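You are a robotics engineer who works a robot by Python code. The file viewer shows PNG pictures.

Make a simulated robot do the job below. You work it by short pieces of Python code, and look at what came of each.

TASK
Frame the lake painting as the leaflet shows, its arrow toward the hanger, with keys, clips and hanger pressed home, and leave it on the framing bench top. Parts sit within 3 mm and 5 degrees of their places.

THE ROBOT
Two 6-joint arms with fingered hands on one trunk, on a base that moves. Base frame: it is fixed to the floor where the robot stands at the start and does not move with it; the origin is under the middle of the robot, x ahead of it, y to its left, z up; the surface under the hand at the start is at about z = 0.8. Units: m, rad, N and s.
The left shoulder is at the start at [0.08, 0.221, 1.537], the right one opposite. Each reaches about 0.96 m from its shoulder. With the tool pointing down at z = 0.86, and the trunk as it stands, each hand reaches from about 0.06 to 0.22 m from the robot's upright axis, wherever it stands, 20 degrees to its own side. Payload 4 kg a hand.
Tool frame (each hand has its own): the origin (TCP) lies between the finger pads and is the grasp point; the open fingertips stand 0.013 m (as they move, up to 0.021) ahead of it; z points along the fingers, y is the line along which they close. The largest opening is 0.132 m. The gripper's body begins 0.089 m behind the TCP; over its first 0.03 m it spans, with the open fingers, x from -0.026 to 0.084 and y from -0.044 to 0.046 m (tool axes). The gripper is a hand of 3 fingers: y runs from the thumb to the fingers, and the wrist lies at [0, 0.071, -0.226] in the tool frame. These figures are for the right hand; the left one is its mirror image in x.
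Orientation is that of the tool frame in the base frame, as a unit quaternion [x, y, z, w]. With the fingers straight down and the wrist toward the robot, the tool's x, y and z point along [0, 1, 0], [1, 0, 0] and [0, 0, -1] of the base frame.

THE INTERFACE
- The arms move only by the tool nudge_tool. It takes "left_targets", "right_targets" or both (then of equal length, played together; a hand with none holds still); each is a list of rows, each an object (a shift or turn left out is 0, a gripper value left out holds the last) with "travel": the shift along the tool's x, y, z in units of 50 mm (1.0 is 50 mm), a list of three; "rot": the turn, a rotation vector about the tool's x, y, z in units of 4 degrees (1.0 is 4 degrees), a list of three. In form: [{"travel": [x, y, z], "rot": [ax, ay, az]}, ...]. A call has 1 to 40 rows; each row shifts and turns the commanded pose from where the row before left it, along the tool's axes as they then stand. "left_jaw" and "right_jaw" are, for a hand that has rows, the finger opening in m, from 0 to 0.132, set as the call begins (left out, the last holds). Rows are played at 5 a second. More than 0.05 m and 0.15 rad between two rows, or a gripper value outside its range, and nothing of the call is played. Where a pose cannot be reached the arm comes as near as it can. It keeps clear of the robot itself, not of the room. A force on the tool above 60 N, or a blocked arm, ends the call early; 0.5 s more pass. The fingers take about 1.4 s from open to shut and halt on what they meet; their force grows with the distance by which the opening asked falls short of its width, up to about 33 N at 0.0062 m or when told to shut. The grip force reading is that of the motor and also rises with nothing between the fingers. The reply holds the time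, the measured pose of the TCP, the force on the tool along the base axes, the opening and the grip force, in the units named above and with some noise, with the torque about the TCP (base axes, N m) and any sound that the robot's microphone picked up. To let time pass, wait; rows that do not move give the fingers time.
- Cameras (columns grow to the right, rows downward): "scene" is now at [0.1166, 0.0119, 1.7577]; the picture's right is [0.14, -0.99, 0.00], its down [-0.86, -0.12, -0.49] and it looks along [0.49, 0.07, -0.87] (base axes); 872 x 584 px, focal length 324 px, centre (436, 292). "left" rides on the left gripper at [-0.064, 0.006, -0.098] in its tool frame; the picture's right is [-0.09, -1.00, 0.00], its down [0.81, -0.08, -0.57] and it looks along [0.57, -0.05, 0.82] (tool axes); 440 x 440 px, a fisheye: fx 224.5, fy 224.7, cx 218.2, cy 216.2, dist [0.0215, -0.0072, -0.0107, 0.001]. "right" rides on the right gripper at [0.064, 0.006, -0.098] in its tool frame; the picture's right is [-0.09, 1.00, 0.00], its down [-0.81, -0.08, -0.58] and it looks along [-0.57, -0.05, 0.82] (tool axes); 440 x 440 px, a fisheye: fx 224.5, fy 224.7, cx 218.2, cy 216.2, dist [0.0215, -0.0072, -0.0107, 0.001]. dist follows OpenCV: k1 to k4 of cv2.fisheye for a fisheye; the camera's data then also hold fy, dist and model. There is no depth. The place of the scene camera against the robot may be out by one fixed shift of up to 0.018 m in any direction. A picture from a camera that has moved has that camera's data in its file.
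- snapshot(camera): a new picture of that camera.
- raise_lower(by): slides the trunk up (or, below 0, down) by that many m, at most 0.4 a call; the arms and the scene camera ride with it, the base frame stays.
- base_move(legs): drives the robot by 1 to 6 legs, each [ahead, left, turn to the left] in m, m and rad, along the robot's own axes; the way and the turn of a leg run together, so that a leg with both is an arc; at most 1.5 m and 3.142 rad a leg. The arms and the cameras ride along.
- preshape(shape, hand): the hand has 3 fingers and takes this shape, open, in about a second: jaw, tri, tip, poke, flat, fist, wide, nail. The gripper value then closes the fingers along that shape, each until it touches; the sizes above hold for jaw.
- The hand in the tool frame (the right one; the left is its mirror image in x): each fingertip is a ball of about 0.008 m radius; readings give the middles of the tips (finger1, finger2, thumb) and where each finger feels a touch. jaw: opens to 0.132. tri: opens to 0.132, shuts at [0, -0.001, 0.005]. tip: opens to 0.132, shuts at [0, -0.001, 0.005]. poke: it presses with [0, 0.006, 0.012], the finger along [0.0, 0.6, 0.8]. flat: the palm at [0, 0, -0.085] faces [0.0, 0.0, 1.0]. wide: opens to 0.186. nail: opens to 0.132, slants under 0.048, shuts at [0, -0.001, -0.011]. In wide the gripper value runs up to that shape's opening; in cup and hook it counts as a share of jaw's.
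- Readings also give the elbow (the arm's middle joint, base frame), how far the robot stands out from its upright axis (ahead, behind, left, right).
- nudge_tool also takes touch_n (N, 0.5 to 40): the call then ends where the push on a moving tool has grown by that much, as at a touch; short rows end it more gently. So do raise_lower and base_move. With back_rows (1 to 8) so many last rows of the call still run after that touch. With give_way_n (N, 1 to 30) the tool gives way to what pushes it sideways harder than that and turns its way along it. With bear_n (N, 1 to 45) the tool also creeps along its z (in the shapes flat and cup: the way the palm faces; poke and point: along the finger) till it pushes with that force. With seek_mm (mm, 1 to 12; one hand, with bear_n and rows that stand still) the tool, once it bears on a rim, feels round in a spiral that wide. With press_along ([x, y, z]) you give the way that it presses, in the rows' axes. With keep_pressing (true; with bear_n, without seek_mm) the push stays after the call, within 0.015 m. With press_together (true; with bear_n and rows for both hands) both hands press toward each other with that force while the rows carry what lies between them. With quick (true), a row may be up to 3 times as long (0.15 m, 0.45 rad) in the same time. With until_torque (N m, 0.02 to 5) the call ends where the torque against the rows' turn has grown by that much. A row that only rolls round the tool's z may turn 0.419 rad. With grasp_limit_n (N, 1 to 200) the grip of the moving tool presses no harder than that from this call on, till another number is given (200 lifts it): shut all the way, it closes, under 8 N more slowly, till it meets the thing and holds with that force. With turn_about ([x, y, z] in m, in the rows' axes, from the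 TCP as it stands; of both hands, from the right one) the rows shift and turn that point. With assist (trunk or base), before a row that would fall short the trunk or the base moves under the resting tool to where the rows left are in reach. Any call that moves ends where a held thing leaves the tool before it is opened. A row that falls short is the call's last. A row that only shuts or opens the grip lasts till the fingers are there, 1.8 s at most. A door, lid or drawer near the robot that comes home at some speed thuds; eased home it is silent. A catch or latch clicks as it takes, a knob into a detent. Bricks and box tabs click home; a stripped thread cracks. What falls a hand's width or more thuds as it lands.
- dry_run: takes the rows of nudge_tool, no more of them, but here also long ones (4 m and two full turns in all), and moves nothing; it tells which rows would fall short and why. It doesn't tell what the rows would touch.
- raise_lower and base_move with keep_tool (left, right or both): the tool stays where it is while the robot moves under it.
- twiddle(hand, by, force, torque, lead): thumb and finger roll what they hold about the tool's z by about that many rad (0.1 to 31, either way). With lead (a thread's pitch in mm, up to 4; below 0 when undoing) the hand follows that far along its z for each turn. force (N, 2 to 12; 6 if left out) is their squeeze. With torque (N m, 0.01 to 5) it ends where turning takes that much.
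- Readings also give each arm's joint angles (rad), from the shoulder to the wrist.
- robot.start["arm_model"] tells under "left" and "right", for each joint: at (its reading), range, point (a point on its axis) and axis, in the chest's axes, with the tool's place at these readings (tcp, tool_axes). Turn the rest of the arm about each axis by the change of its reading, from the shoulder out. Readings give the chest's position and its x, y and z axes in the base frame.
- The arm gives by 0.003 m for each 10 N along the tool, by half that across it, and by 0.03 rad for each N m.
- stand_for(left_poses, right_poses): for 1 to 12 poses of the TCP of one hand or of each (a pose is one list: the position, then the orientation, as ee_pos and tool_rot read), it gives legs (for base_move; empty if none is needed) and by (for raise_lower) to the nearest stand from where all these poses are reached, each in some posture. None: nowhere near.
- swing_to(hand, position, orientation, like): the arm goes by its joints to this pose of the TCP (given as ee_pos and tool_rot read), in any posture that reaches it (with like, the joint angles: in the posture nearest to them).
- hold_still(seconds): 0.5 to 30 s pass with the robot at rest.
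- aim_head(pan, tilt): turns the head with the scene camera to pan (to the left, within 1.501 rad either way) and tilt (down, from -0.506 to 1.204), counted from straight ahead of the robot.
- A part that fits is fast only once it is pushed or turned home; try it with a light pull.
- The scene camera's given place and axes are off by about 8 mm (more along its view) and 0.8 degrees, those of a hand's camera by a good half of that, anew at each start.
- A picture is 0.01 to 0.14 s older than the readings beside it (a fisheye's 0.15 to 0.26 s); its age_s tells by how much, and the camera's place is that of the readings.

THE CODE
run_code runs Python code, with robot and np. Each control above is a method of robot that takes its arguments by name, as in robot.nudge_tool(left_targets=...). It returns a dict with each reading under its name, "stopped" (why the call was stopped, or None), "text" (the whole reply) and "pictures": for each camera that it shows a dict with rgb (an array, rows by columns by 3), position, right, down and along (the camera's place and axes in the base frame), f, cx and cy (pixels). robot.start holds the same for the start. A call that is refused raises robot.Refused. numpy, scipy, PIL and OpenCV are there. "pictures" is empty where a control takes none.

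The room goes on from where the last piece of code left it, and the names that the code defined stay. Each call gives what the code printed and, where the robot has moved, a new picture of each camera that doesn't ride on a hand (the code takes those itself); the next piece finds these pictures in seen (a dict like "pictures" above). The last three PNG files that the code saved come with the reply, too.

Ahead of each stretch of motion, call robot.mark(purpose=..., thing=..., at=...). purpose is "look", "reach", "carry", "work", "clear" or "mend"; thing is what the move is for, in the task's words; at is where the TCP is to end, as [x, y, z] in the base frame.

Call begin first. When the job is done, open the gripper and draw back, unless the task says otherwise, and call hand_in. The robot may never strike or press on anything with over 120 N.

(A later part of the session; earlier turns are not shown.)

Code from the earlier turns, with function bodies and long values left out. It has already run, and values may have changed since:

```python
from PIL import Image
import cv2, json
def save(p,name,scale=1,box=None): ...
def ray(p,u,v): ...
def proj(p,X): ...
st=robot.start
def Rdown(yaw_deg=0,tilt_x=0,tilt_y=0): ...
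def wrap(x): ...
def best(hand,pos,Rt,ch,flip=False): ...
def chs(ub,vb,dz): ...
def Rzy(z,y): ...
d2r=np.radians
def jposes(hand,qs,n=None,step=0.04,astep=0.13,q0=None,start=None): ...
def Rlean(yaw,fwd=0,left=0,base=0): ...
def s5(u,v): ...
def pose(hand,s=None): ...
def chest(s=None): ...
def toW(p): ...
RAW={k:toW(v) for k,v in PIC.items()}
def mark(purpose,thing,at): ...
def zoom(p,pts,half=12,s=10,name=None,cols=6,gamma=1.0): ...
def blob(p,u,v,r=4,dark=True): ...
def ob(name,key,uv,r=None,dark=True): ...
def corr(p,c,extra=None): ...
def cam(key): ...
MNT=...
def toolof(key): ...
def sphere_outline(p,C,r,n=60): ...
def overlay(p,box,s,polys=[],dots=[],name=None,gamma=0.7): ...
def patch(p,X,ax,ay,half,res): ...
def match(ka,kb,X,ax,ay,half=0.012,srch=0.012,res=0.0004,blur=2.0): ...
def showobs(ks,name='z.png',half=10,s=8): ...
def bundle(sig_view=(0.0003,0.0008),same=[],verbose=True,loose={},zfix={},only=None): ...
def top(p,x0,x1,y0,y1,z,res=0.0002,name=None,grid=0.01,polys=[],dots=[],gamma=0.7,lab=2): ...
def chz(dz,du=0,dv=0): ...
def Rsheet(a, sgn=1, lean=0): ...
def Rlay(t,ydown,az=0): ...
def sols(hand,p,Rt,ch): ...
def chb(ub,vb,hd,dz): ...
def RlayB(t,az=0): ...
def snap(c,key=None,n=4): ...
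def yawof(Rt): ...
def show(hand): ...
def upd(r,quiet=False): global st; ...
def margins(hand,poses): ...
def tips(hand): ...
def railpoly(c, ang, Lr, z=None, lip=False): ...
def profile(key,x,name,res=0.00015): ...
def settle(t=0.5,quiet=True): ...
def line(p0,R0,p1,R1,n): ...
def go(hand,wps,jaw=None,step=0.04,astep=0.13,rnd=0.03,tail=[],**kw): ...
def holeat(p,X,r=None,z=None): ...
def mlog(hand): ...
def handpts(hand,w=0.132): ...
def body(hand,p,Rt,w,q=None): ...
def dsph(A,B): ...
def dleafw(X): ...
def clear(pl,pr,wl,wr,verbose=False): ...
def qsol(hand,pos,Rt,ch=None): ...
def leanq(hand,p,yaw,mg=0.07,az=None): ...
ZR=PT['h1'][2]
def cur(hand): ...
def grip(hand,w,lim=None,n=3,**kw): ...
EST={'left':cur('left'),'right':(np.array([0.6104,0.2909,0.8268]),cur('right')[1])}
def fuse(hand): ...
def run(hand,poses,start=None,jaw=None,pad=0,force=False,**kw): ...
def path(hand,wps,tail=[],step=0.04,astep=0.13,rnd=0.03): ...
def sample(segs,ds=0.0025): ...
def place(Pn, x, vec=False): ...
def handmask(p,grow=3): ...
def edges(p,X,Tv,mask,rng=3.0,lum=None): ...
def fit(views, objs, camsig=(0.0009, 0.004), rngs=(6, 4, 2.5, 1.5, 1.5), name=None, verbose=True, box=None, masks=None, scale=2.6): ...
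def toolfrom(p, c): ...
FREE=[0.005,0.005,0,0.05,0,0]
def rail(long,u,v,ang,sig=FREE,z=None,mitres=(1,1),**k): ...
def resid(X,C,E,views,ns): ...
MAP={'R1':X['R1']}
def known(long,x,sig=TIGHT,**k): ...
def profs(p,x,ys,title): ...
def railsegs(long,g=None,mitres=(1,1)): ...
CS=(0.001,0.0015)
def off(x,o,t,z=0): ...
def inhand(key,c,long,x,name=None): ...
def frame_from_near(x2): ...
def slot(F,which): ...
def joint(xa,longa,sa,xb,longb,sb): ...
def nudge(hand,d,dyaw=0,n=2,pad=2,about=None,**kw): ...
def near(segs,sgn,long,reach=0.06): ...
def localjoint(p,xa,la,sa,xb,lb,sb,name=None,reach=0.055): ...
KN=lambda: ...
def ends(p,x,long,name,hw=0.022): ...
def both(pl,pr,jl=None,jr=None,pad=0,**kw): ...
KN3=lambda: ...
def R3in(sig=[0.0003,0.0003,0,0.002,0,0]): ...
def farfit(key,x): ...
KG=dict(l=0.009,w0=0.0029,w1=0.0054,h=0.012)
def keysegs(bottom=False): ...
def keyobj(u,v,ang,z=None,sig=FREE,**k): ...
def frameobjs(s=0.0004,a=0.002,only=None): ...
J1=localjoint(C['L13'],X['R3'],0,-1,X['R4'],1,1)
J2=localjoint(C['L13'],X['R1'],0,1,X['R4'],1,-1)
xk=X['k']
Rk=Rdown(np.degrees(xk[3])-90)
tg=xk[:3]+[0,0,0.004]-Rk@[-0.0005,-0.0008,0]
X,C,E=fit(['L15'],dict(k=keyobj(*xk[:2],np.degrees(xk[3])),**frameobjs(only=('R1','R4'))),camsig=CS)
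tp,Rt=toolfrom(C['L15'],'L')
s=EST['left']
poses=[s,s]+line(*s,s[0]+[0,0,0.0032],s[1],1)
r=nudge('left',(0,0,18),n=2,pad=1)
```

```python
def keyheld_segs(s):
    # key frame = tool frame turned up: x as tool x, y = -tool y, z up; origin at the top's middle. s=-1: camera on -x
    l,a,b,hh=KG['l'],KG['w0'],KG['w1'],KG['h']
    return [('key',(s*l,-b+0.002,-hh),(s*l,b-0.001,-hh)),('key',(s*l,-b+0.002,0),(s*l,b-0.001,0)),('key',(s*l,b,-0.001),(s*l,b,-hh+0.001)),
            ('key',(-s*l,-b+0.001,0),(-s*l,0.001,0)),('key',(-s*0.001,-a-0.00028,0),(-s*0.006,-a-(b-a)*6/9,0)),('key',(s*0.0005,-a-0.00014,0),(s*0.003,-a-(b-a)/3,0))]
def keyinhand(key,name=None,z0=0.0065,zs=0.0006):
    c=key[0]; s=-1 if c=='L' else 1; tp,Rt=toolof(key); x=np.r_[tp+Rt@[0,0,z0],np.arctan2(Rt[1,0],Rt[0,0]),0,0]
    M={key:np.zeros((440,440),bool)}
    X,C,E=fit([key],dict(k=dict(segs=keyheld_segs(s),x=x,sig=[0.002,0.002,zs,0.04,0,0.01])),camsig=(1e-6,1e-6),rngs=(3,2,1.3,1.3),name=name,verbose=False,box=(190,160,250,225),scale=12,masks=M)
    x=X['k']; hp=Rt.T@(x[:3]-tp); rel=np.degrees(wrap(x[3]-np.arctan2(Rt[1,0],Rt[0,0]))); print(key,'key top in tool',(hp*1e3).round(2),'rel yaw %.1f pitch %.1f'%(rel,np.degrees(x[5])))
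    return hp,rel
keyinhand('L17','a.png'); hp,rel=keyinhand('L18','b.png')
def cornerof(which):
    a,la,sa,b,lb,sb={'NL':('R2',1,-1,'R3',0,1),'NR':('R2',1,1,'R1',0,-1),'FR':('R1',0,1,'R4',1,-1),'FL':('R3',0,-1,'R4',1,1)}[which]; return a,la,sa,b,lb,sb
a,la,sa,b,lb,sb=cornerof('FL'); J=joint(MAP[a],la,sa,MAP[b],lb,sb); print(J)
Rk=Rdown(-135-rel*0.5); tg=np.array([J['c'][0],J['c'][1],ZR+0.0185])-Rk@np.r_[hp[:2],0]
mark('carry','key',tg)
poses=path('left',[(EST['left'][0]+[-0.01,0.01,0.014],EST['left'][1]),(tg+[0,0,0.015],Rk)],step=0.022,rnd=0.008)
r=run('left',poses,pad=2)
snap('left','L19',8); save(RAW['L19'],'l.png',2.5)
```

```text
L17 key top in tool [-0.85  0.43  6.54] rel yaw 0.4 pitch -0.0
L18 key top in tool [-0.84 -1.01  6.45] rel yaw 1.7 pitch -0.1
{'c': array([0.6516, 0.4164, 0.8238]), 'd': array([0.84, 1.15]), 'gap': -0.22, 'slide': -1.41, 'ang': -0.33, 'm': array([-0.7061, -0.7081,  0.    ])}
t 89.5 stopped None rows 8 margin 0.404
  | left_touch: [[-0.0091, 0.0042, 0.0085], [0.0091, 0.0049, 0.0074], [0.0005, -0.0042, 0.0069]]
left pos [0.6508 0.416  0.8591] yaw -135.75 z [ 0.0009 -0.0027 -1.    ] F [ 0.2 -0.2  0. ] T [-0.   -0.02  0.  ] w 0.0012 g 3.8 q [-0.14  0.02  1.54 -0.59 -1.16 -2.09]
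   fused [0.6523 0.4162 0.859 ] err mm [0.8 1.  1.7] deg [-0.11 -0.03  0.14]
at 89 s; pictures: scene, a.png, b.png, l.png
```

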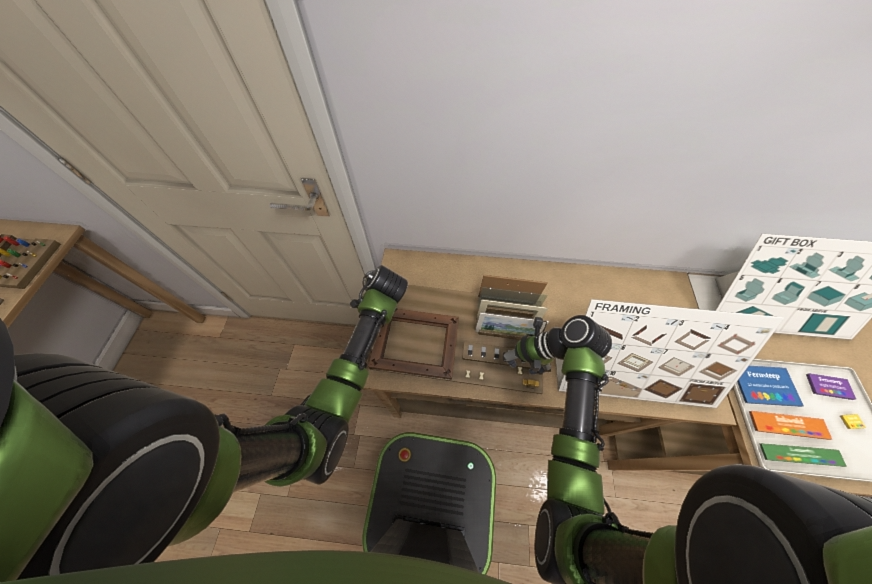

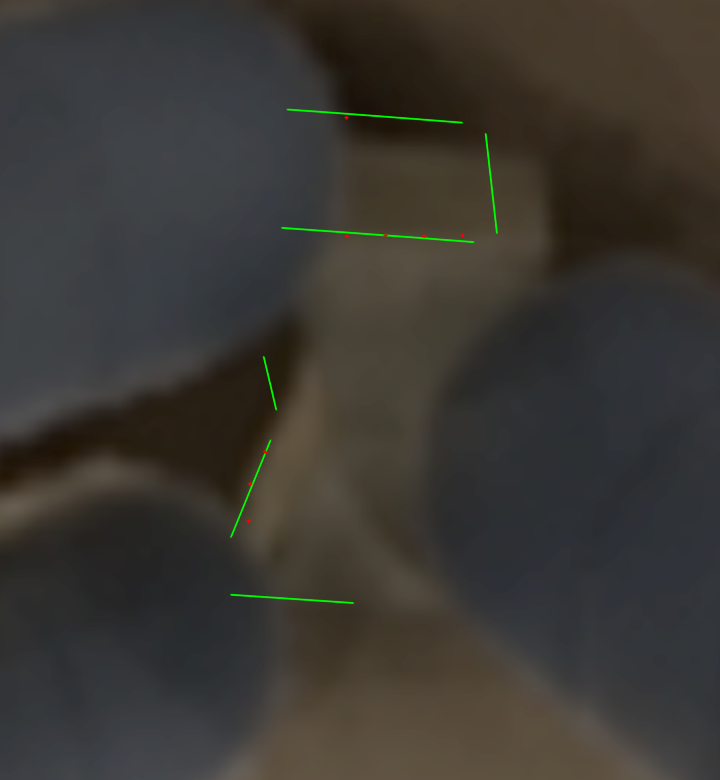

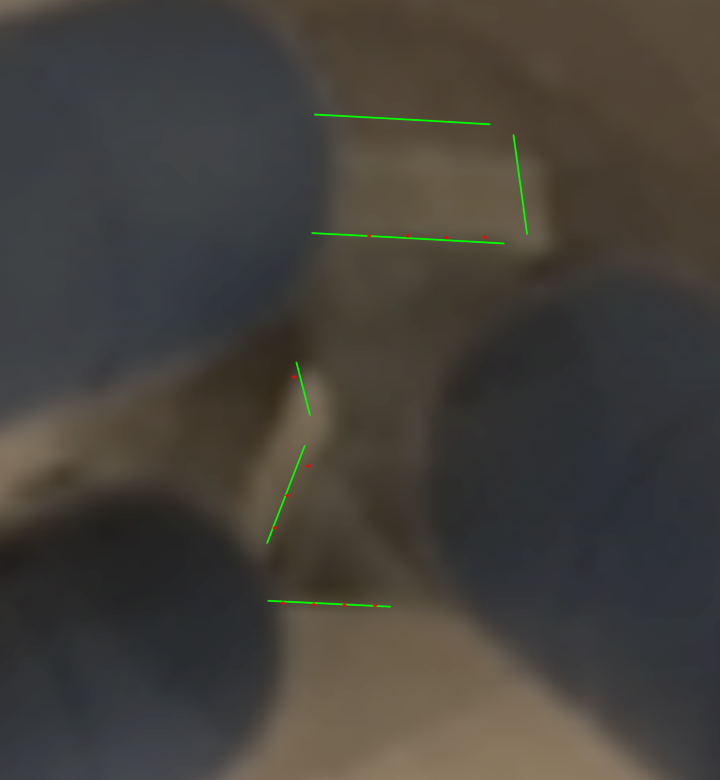

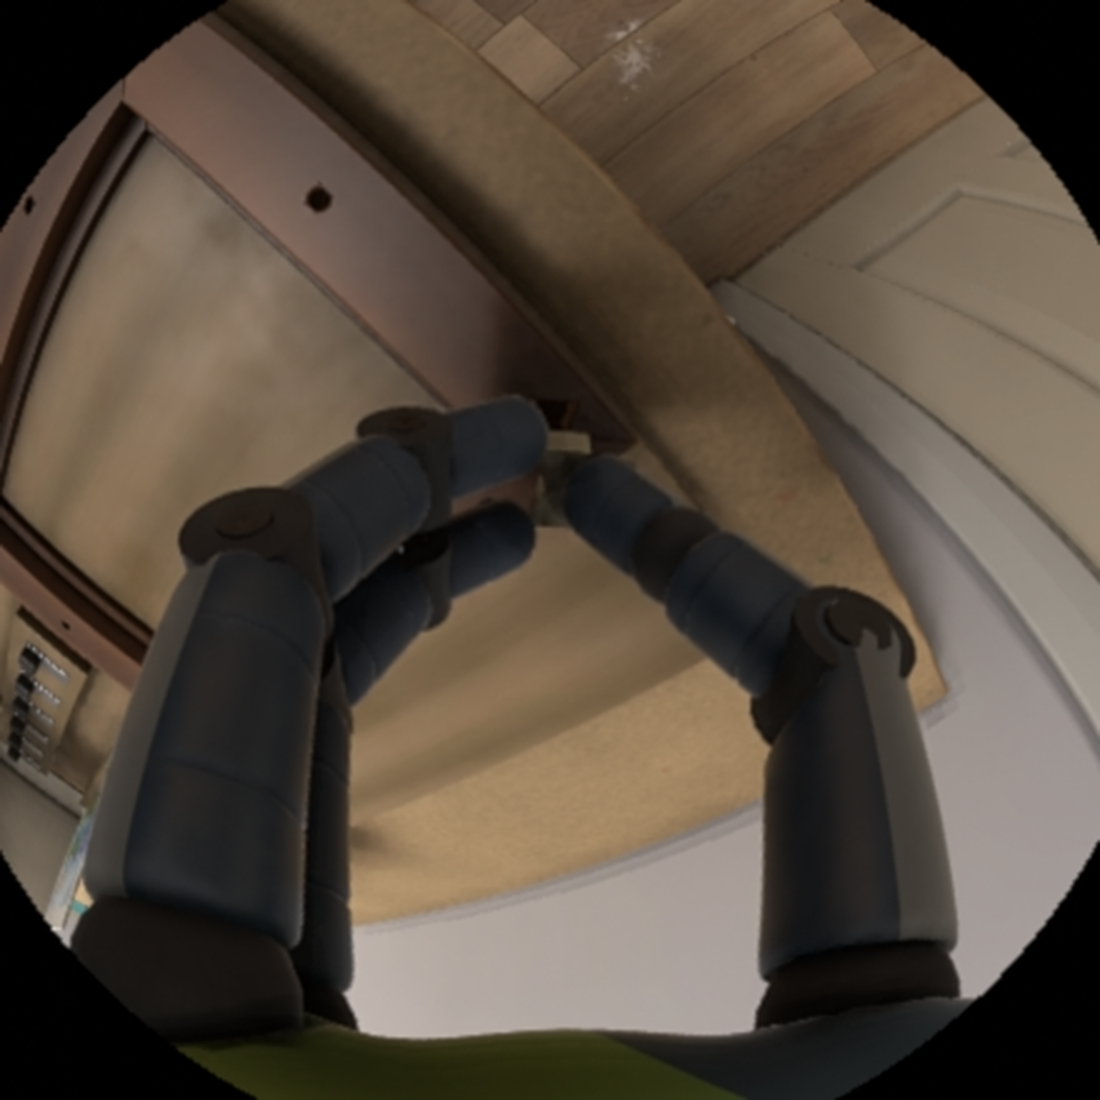

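```python
def intool(key,uv,z):
    tp,Rt=toolof(key); p=cam(key); o=Rt.T@(p['position']-tp); d=Rt.T@ray(p,*uv); return o+d*(z-o[2])/d[2]
for nm,uv in(('near right',(236.0,180.8)),('near edge',(218.3,179.7)),('far edge',(215,210.3)),('waist left',(217.5,194.6))): print(nm,(intool('L18',uv,0.0065)*1e3).round(2))
def bright(p,g=2.0):
    q=dict(p); q['rgb']=np.clip(p['rgb'].astype(float)*g,0,255).astype(np.uint8); return q
def tipmask(key,w=0.0):
    p=cam(key); m=handmask(p); tp,Rt=toolof(key); mm=m.astype(np.uint8)
    c=proj(p,tp+Rt@[0,-0.001,0.011]); cv2.circle(mm,(int(c[0]),int(c[1])),26,1,-1); return mm>0
X,C,E=fit(['L19'],frameobjs(only=('R2','R3','R4','R1')),camsig=CS,name='b.png',masks={'L19':tipmask('L19')})
p=C['L19']; tp,Rt=toolfrom(p,'L'); print(tp,yawof(Rt),EST['left'][0])
J=joint(X['R3'],0,-1,X['R4'],1,1); print(J)
def sockpolys(X,ns): return [place(np.array([np.r_[a,0],np.r_[b,0]]),X[n]) for n in ns for k,a,b in railsegs(n in('R2','R4'))]
c=J['c']
Image.fromarray(np.hstack([top(bright(p,1.6),c[0]-0.022,c[0]+0.022,c[1]-0.022,c[1]+0.022,ZR,0.00007,None,grid=0.005,lab=2,polys=pp) for pp in([],sockpolys(X,('R3','R4')))])).save('a.png')
Image.fromarray(overlay(bright(RAW['L19'],1.6),(190,150,250,225),12)).save('c.png')
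```

```text
near right [-9.85 -7.14  6.5 ]
near edge [-9.64  1.51  6.5 ]
far edge [8.38 1.68 6.5 ]
waist left [-1.26  1.18  6.5 ]
 cam L19 d mm [-1.98 -0.4   0.14] deg [ 0.19  0.04 -0.1 ]
  R1 [0.5727 0.2071 0.8238] yaw -89.51  n 73 mad 0.17
  R2 [0.4924 0.3121 0.8238] yaw 180.23  n 32 mad 0.03
  R3 [0.5721 0.4169 0.8238] yaw 90.36  n 118 mad 0.47
  R4 [0.6532 0.3131 0.8238] yaw -0.13  n 7 mad 0.37
[0.6516 0.4162 0.8589] -135.7937051570528 [0.652  0.4158 0.8585]
{'c': array([0.6518, 0.4168, 0.8238]), 'd': array([1.6 , 0.46]), 'gap': 0.8, 'slide': -1.45, 'ang': -0.48, 'm': array([-0.7057, -0.7085,  0.    ])}
at 89 s; pictures: b.png, a.png, c.png
```

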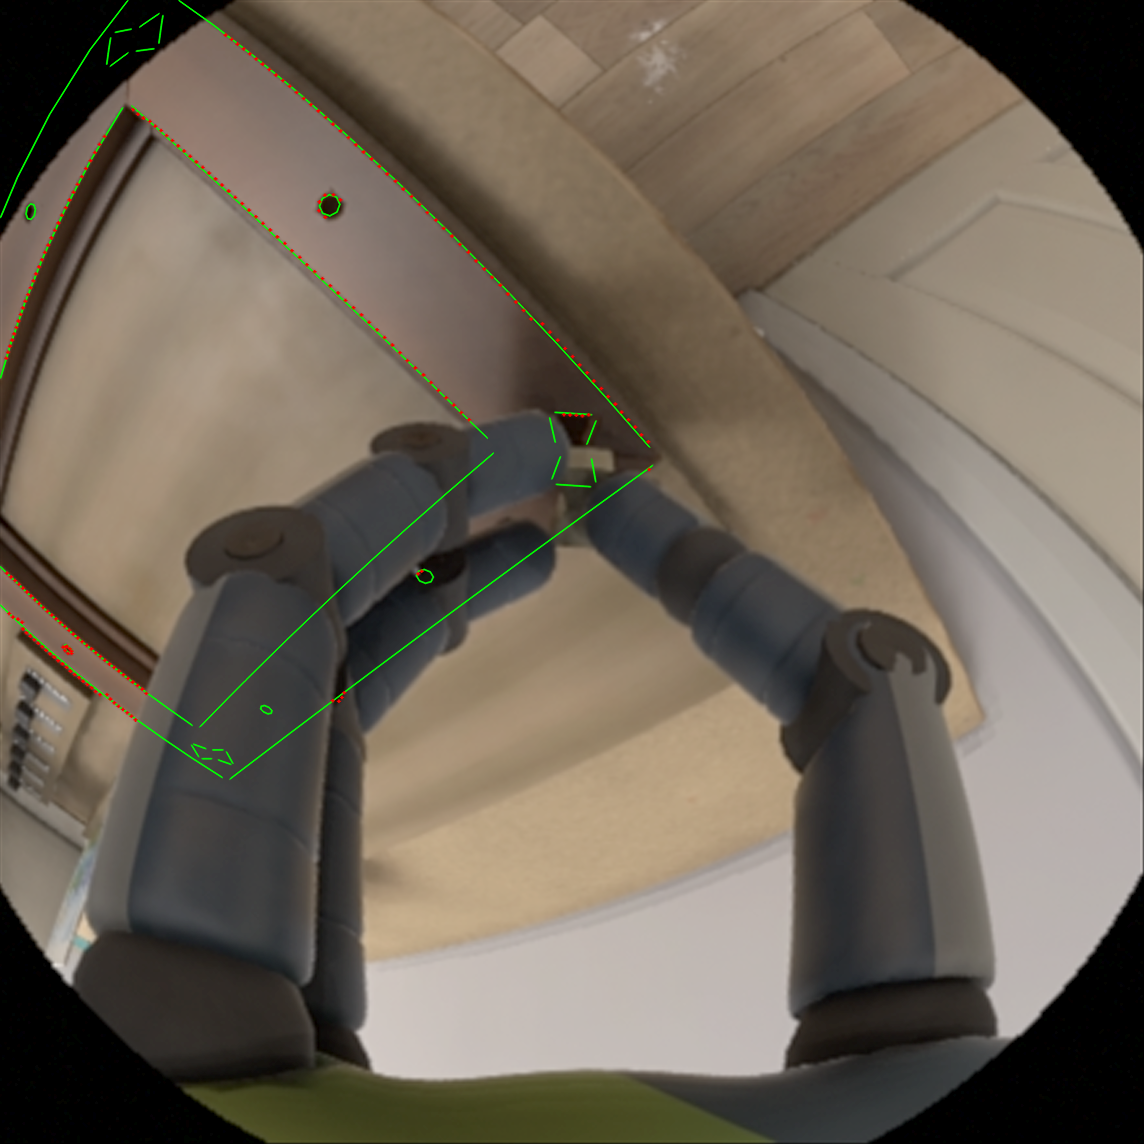

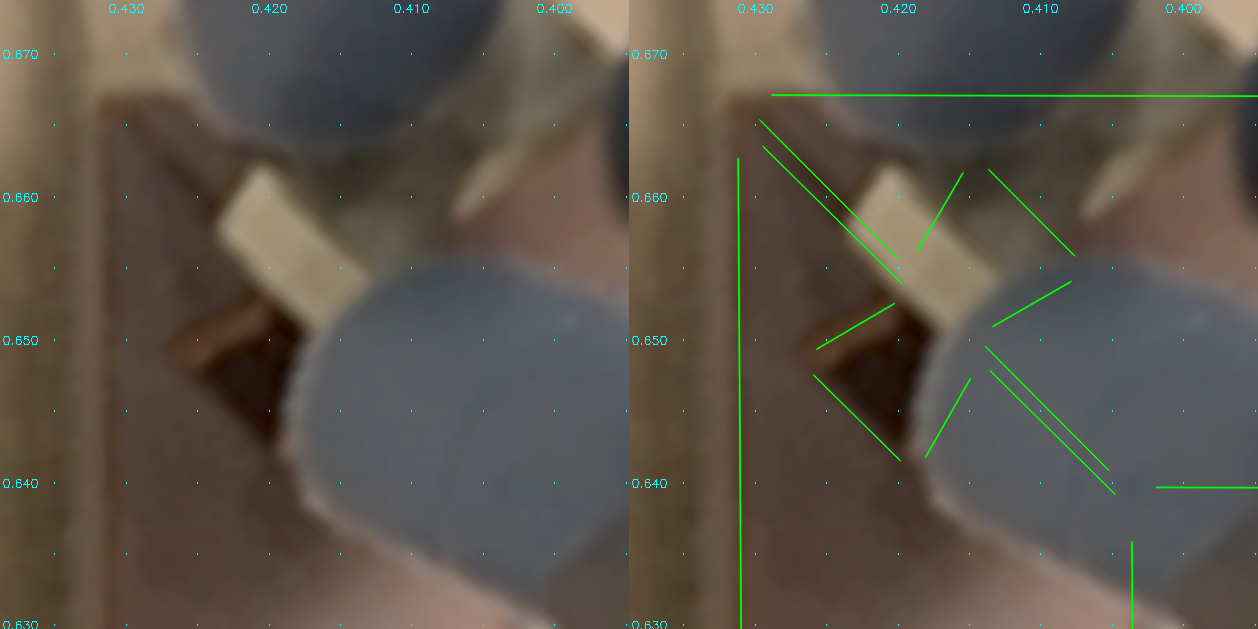

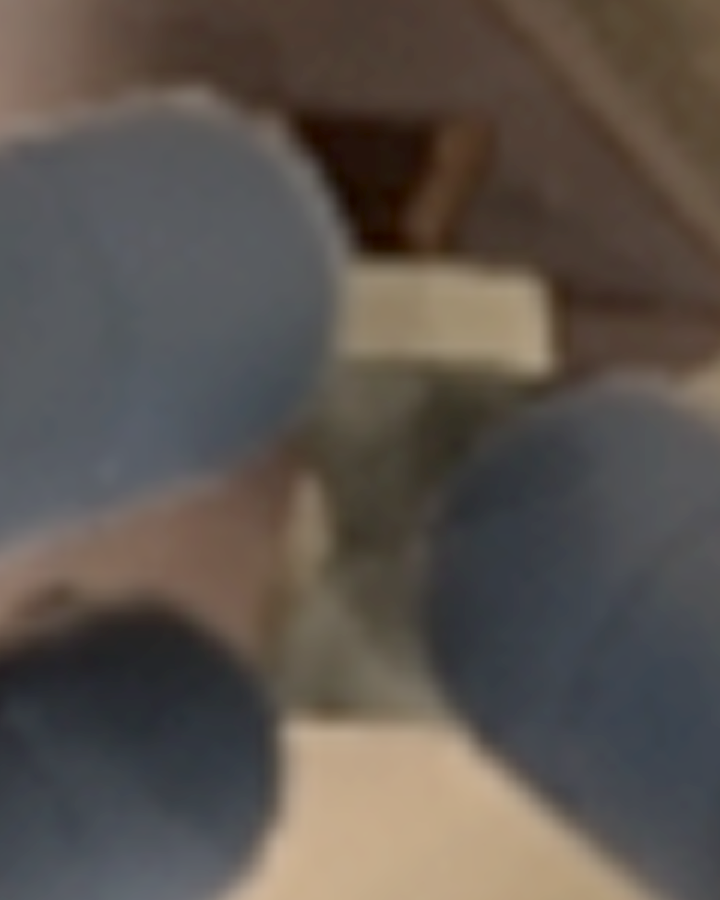

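```python
import inspect
p=snap('left','L20',4)
save(cam('L20'),'L20.png',2.5)
s=snap('scene','S30',2)
save(cam('S30'),'S30.png',2)
print(st['text'])
```

```text
time: 89.5
left_ee_pos: [0.5987, 0.488, 0.8591]
left_tool_rot: [0.942, -0.335, 0.001, 0.001]
left_wrist_force: [0.2, -0.2, 0.0]
left_mean force: [-0.17, 0.65, 0.2]
left_torque: [0.0, -0.02, 0.0]
left_width: 0.0012
left_finger_force: 3.8
left_shape: tip
left_fingertips: [[-0.0127, 0.0108, 0.006], [0.0119, 0.01, 0.0062], [-0.0006, -0.0108, 0.0049]]
left_touch: [[-0.0091, 0.0042, 0.0085], [0.0091, 0.0049, 0.0074], [0.0005, -0.0042, 0.0069]]
left_joint angles: [-0.143, 0.016, 0.0, 1.541, -0.59, -1.155, -2.093]
left_elbow: [0.2102, 0.4428, 1.1246]
right_ee_pos: [0.5217, 0.0699, 0.8844]
right_tool_rot: [0.998, 0.057, -0.002, -0.001]
right_wrist_force: [0.2, 0.8, 0.4]
right_mean force: [-0.16, 0.12, -0.14]
right_torque: [0.0, 0.0, -0.01]
right_width: 0.0335
right_finger_force: 0.1
right_shape: jaw
right_fingertips: [[0.012, 0.0255, 0.0055], [-0.0134, 0.0249, 0.005], [0.0003, -0.026, 0.0044]]
right_joint angles: [0.131, -0.187, 0.0, 1.824, 0.702, -1.709, 1.515]
right_elbow: [0.1853, 0.0085, 1.1285]
left joints allow a turn about the tool's z of: [0.698, -1.571]
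trunk travel left (down, up): [-0.754, 0.086]
robot x, y, heading: [0.1135, 0.2177, 0.114]
stands out: [0.561, 0.29, 0.302, 0.319]
chest position: [0.1151, 0.2169, 1.5014]
chest axes: [[0.9936, 0.1128, -0.0017], [-0.1128, 0.9936, 0.0002], [0.0017, 0.0, 1.0]]
head pan, tilt: [0.138, 1.052]
at 89 s; pictures: L20.png, S30.png
```

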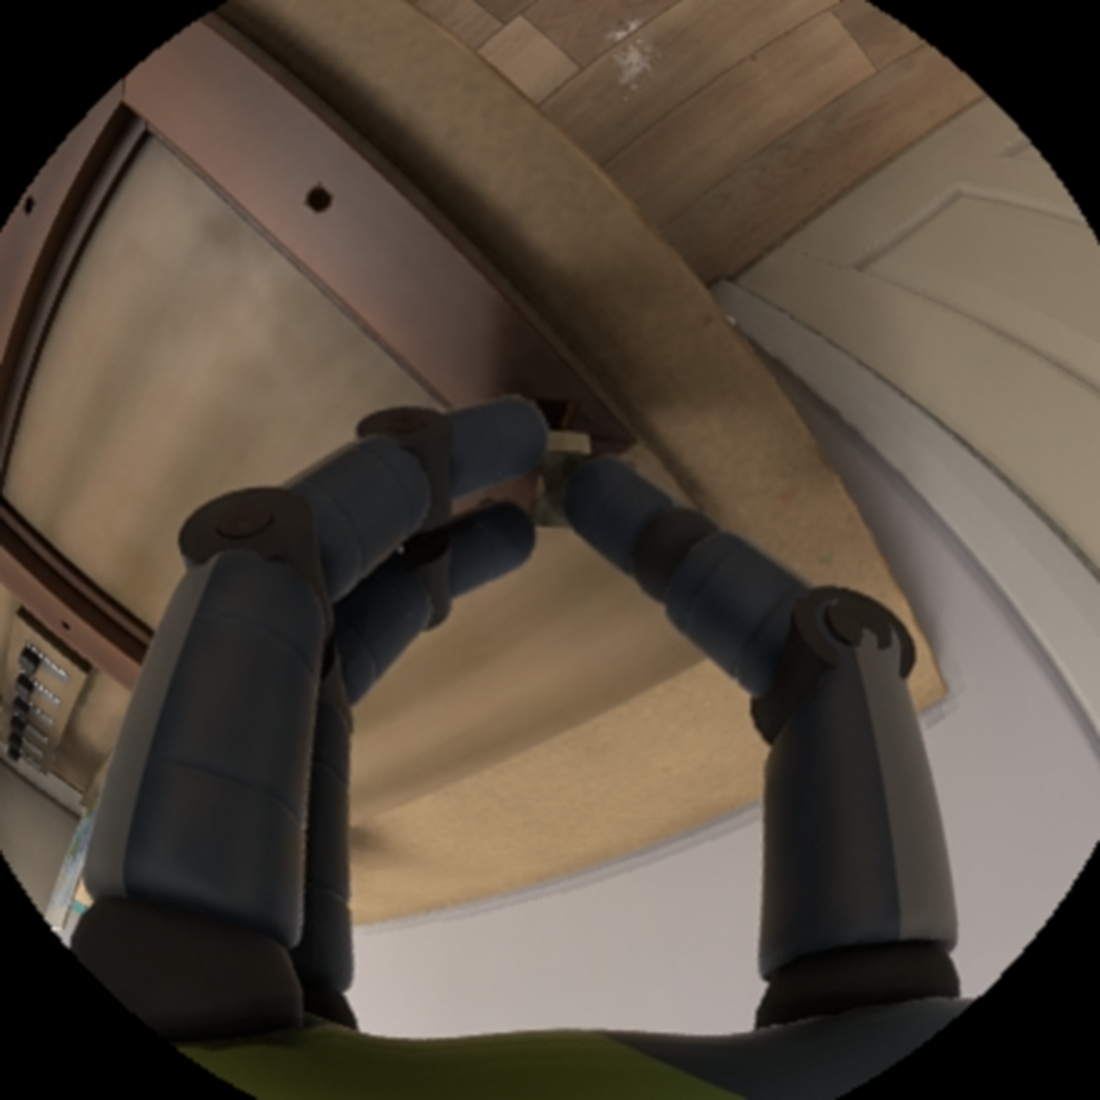

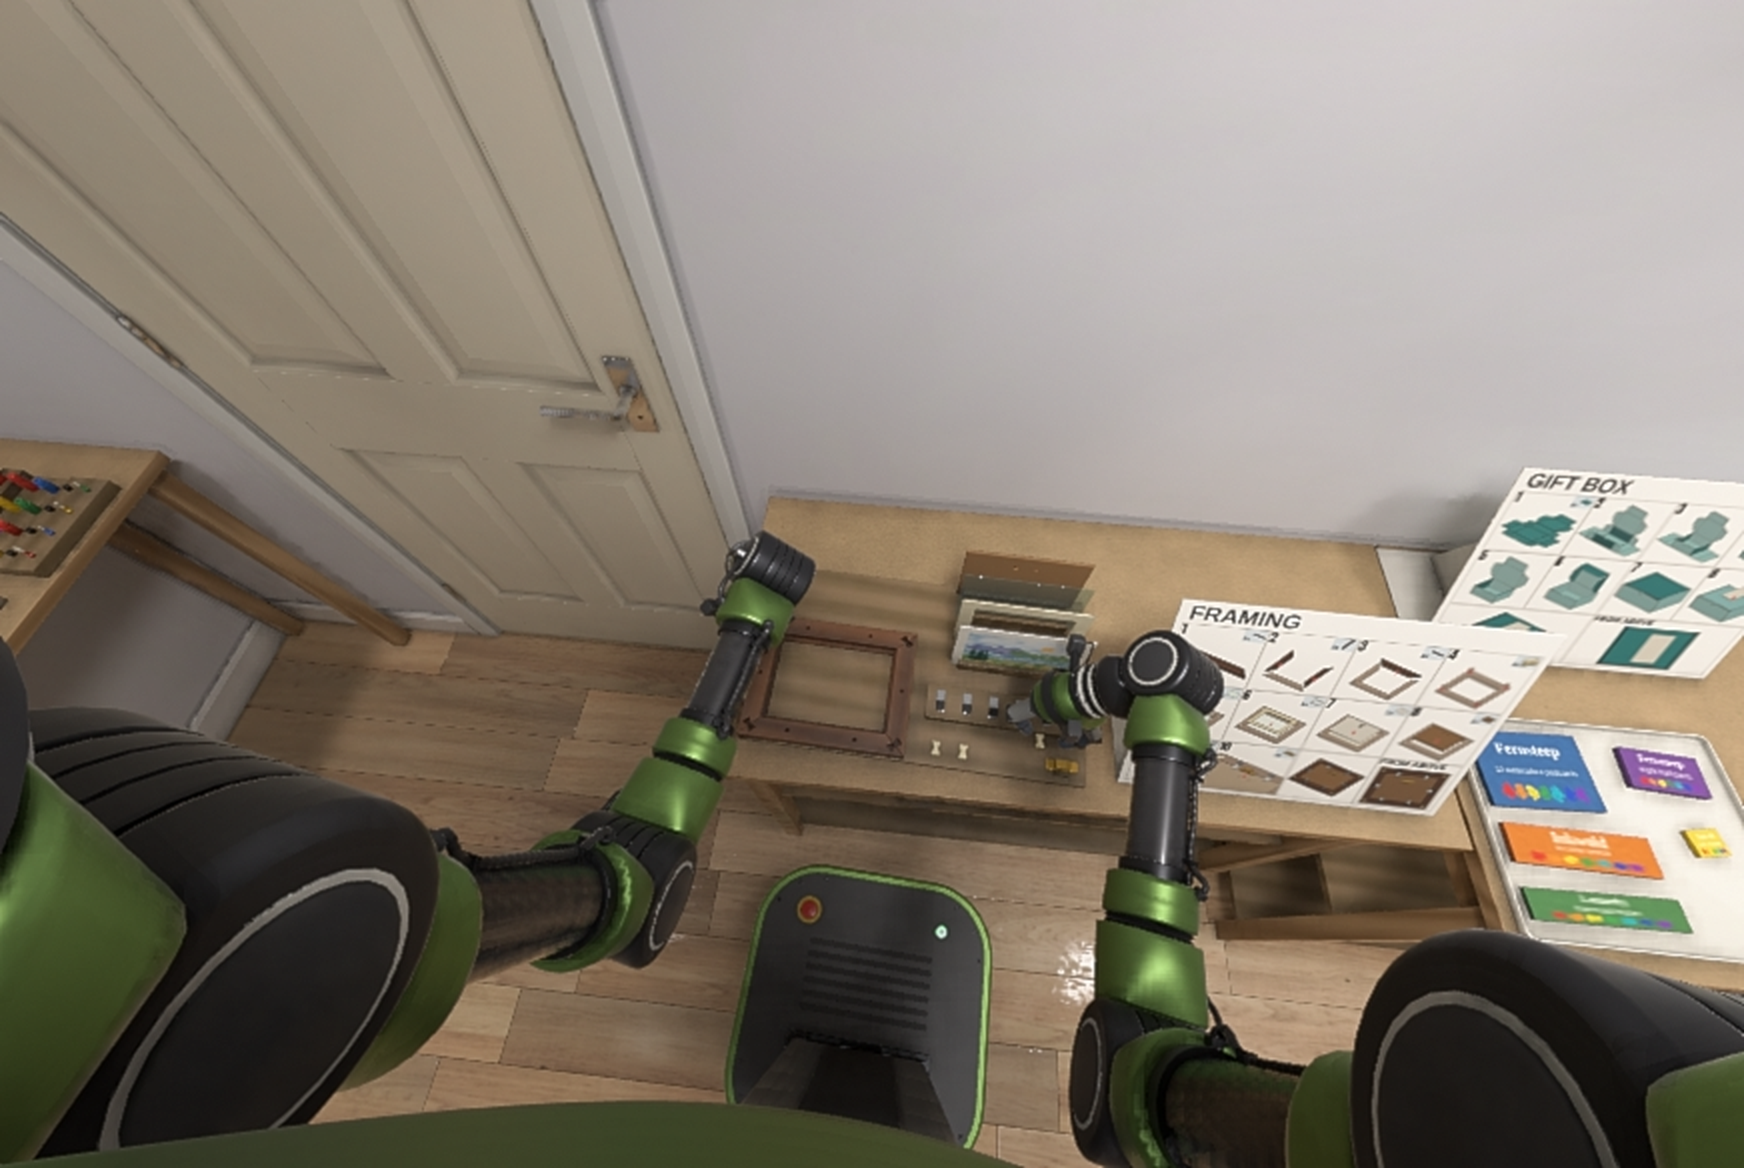

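```python
X,C,E=fit(['L20'],frameobjs(0.0005,0.003,only=('R2','R3','R4')),camsig=(0.002,0.004),name='f.png',masks={'L20':tipmask('L20')})
tp,Rt=toolfrom(C['L20'],'L'); print(tp,yawof(Rt),Rt[:,2])
a,la,sa,b,lb,sb=cornerof('FL'); J=joint(X[a],la,sa,X[b],lb,sb); print(J)
def keypoly(c,R_,z):
    l,a_,b_=KG['l'],KG['w0'],KG['w1']; Pk=np.array([(-l,-b_,z),(0,-a_,z),(l,-b_,z),(l,b_,z),(0,a_,z),(-l,b_,z)]); return c+Pk@R_.T
kc=tp+Rt@np.array([-0.0007,-0.0017,0])
pp=C['L20']
overlay(pp,(180,130,290,240),10,polys=[proj(pp,keypoly(kc,Rt,0.0065)),proj(pp,keypoly(kc,Rt,0.0185))]+[proj(pp,P_) for P_ in sockpolys(X,['R3'])[:]],name='o.png',gamma=0.55)
overlay(pp,(180,130,290,240),10,name='o2.png',gamma=0.55)
print(kc)
```

```text
cam L20 d mm [-0.96 -0.54  1.85] deg [ 0.04 -0.05 -0.17]
  R2 [0.492  0.3121 0.8238] yaw 180.22  n 33 mad 0.04
  R3 [0.5724 0.416  0.8238] yaw 90.30  n 115 mad 0.15
  R4 [0.6531 0.3134 0.8238] yaw -0.10  n 5 mad 0.28
[0.6527 0.4157 0.8608] -135.85924931929446 [ 0.0011 -0.0006 -1.    ]
{'c': array([0.6518, 0.4165, 0.8238]), 'd': array([1.14, 1.73]), 'gap': -0.42, 'slide': -2.03, 'ang': -0.4, 'm': array([-0.7059, -0.7083,  0.    ])}
[0.6534 0.4174 0.8608]
at 89 s; pictures: f.png, o.png, o2.png
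```

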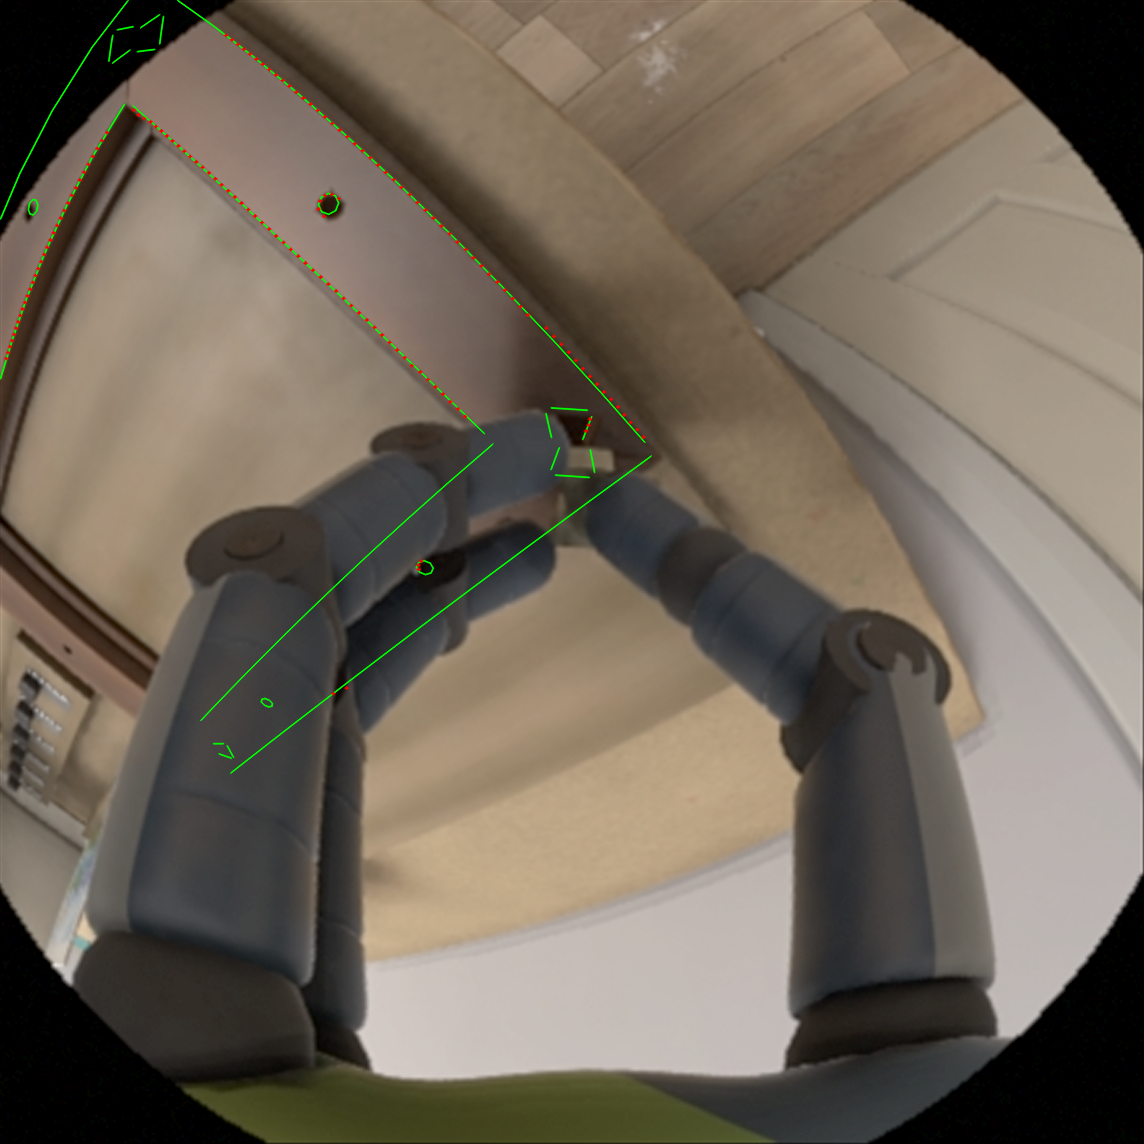

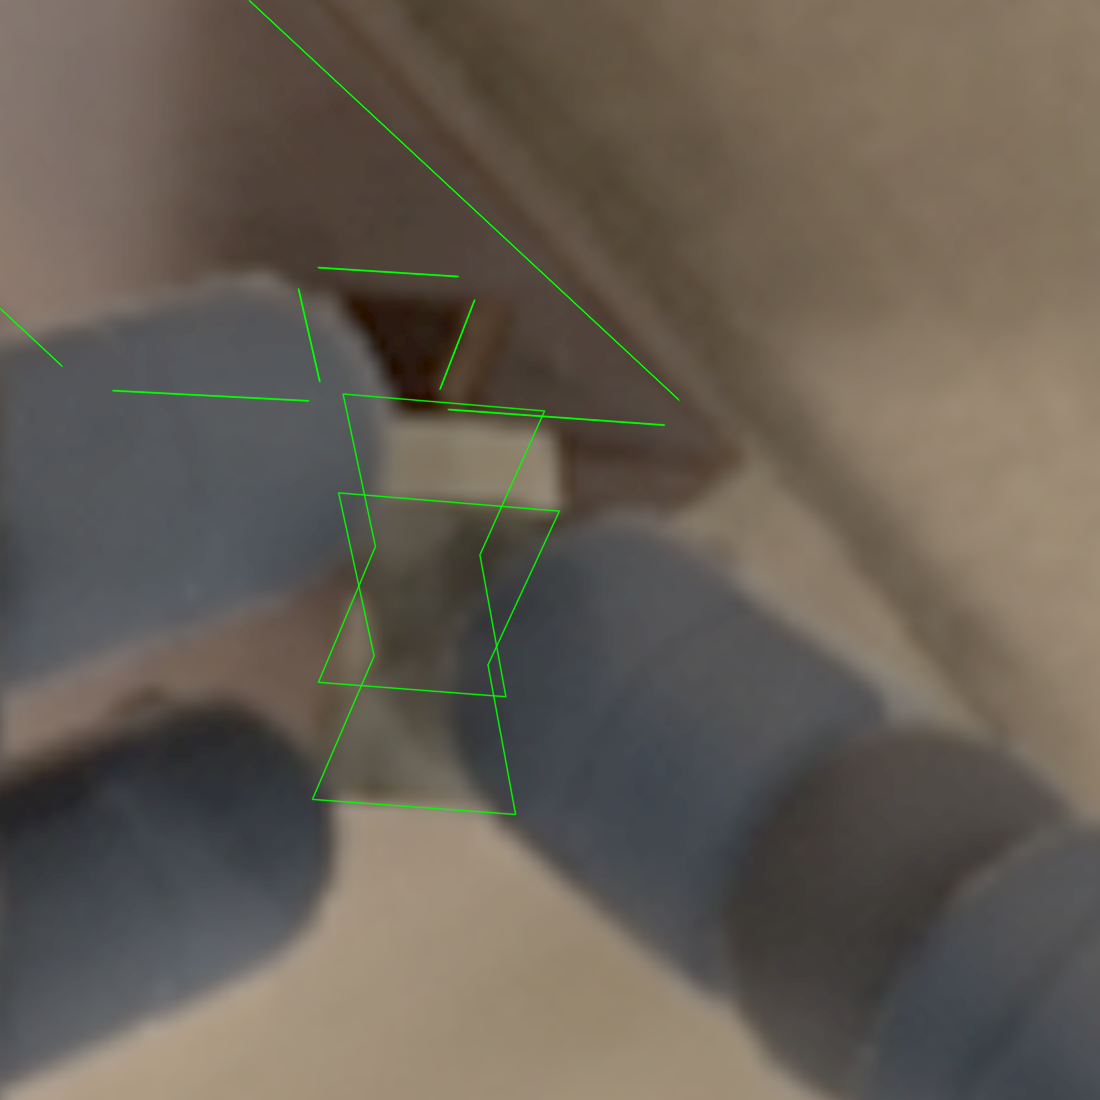

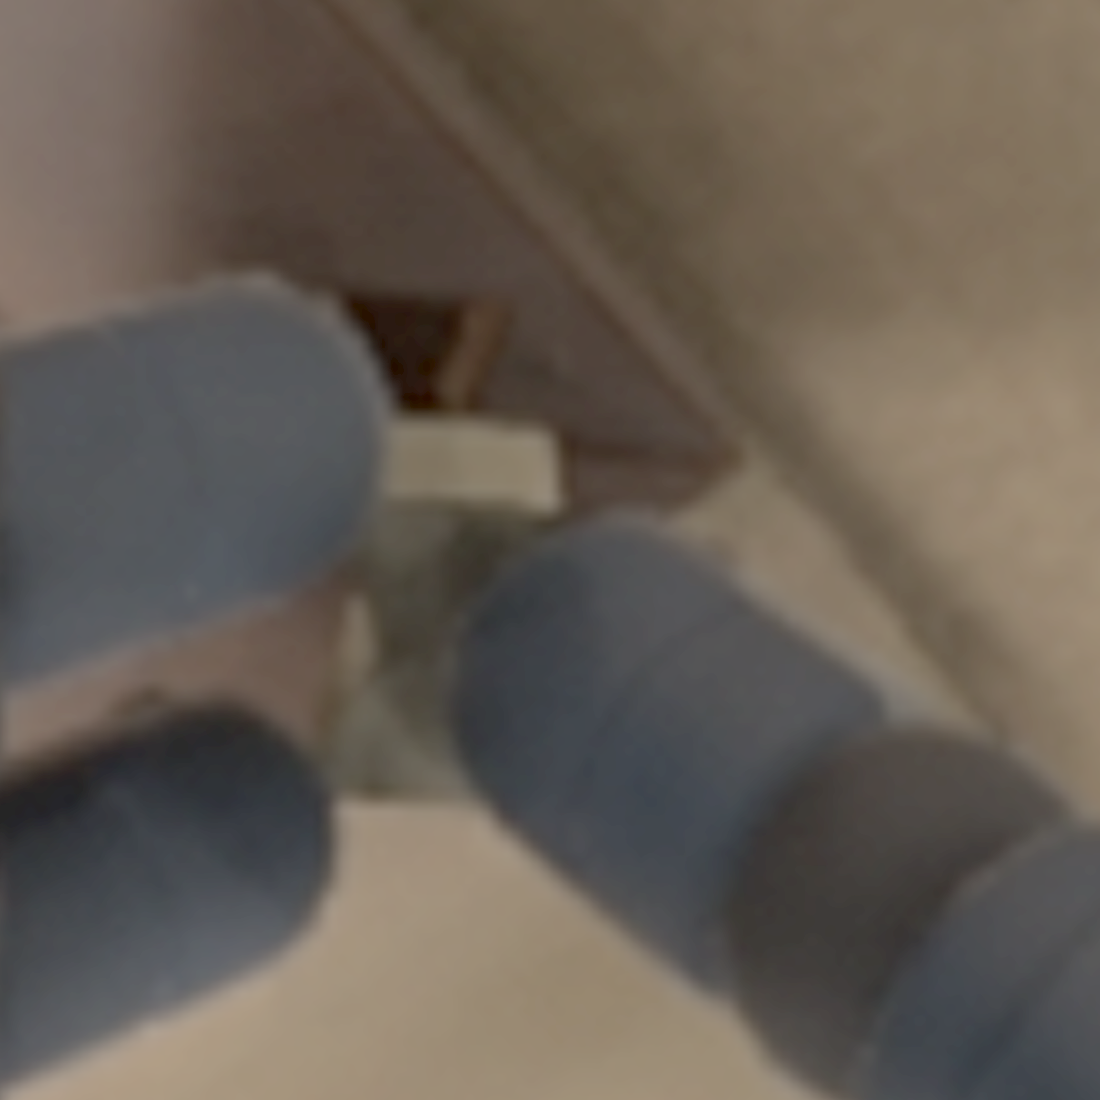

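```python
def setcam(key,tp,Rt):
    # overwrite the raw camera pose of a picture by a given true tool pose
    c=key[0]; m,Rm=MNT[c]; Rc=Rt@Rm; p=dict(RAW[key]); p['position']=tp+Rt@m; p['right'],p['down'],p['along']=Rc[:,0],Rc[:,1],Rc[:,2]; RAW[key]=p
t0,R0=toolof('L20'); print(t0,yawof(R0))
setcam('L20',np.array([0.6516,0.4162,0.8589]),R0)
MAP['R3'][:2]=[0.5721,0.4169]; MAP['R3'][3]=np.radians(90.36); MAP['R4'][:2]=[0.6532,0.3131]; MAP['R4'][3]=np.radians(-0.1)
X,C,E=fit(['L20'],frameobjs(0.0004,0.003,only=('R2','R3','R4')),camsig=(0.001,0.003),rngs=(3,2.5,1.5,1.5),name='f.png',masks={'L20':handmask(cam('L20'),2)})
tp,Rt=toolfrom(C['L20'],'L'); print(tp,yawof(Rt),Rt[:,2])
J=joint(X[a],la,sa,X[b],lb,sb); print(J)
kc=tp+Rt@np.array([-0.0007,-0.0017,0]); pp=C['L20']
overlay(pp,(180,130,290,240),10,polys=[proj(pp,keypoly(kc,Rt,0.0065)),proj(pp,keypoly(kc,Rt,tp[2]-ZR))]+[proj(pp,P_) for P_ in sockpolys(X,['R3','R4'])[:]],name='o.png',gamma=0.55)
print(kc)
```

```text
[0.6537 0.4164 0.859 ] -135.68969315145438
 cam L20 d mm [0.71 0.56 1.53] deg [ 0.01 -0.04 -0.01]
  R2 [0.4921 0.3121 0.8238] yaw 180.26  n 32 mad 0.04
  R3 [0.5721 0.4169 0.8238] yaw 90.43  n 120 mad 0.20
  R4 [0.6534 0.313  0.8238] yaw -0.13  n 10 mad 0.90
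[0.6524 0.4168 0.8604] -135.69970455269768 [ 0.0009 -0.0011 -1.    ]
{'c': array([0.6519, 0.4168, 0.8238]), 'd': array([1.8 , 0.22]), 'gap': 1.12, 'slide': -1.42, 'ang': -0.56, 'm': array([-0.7053, -0.7089,  0.    ])}
[0.6531 0.4185 0.8604]
at 89 s; pictures: f.png, o.png
```

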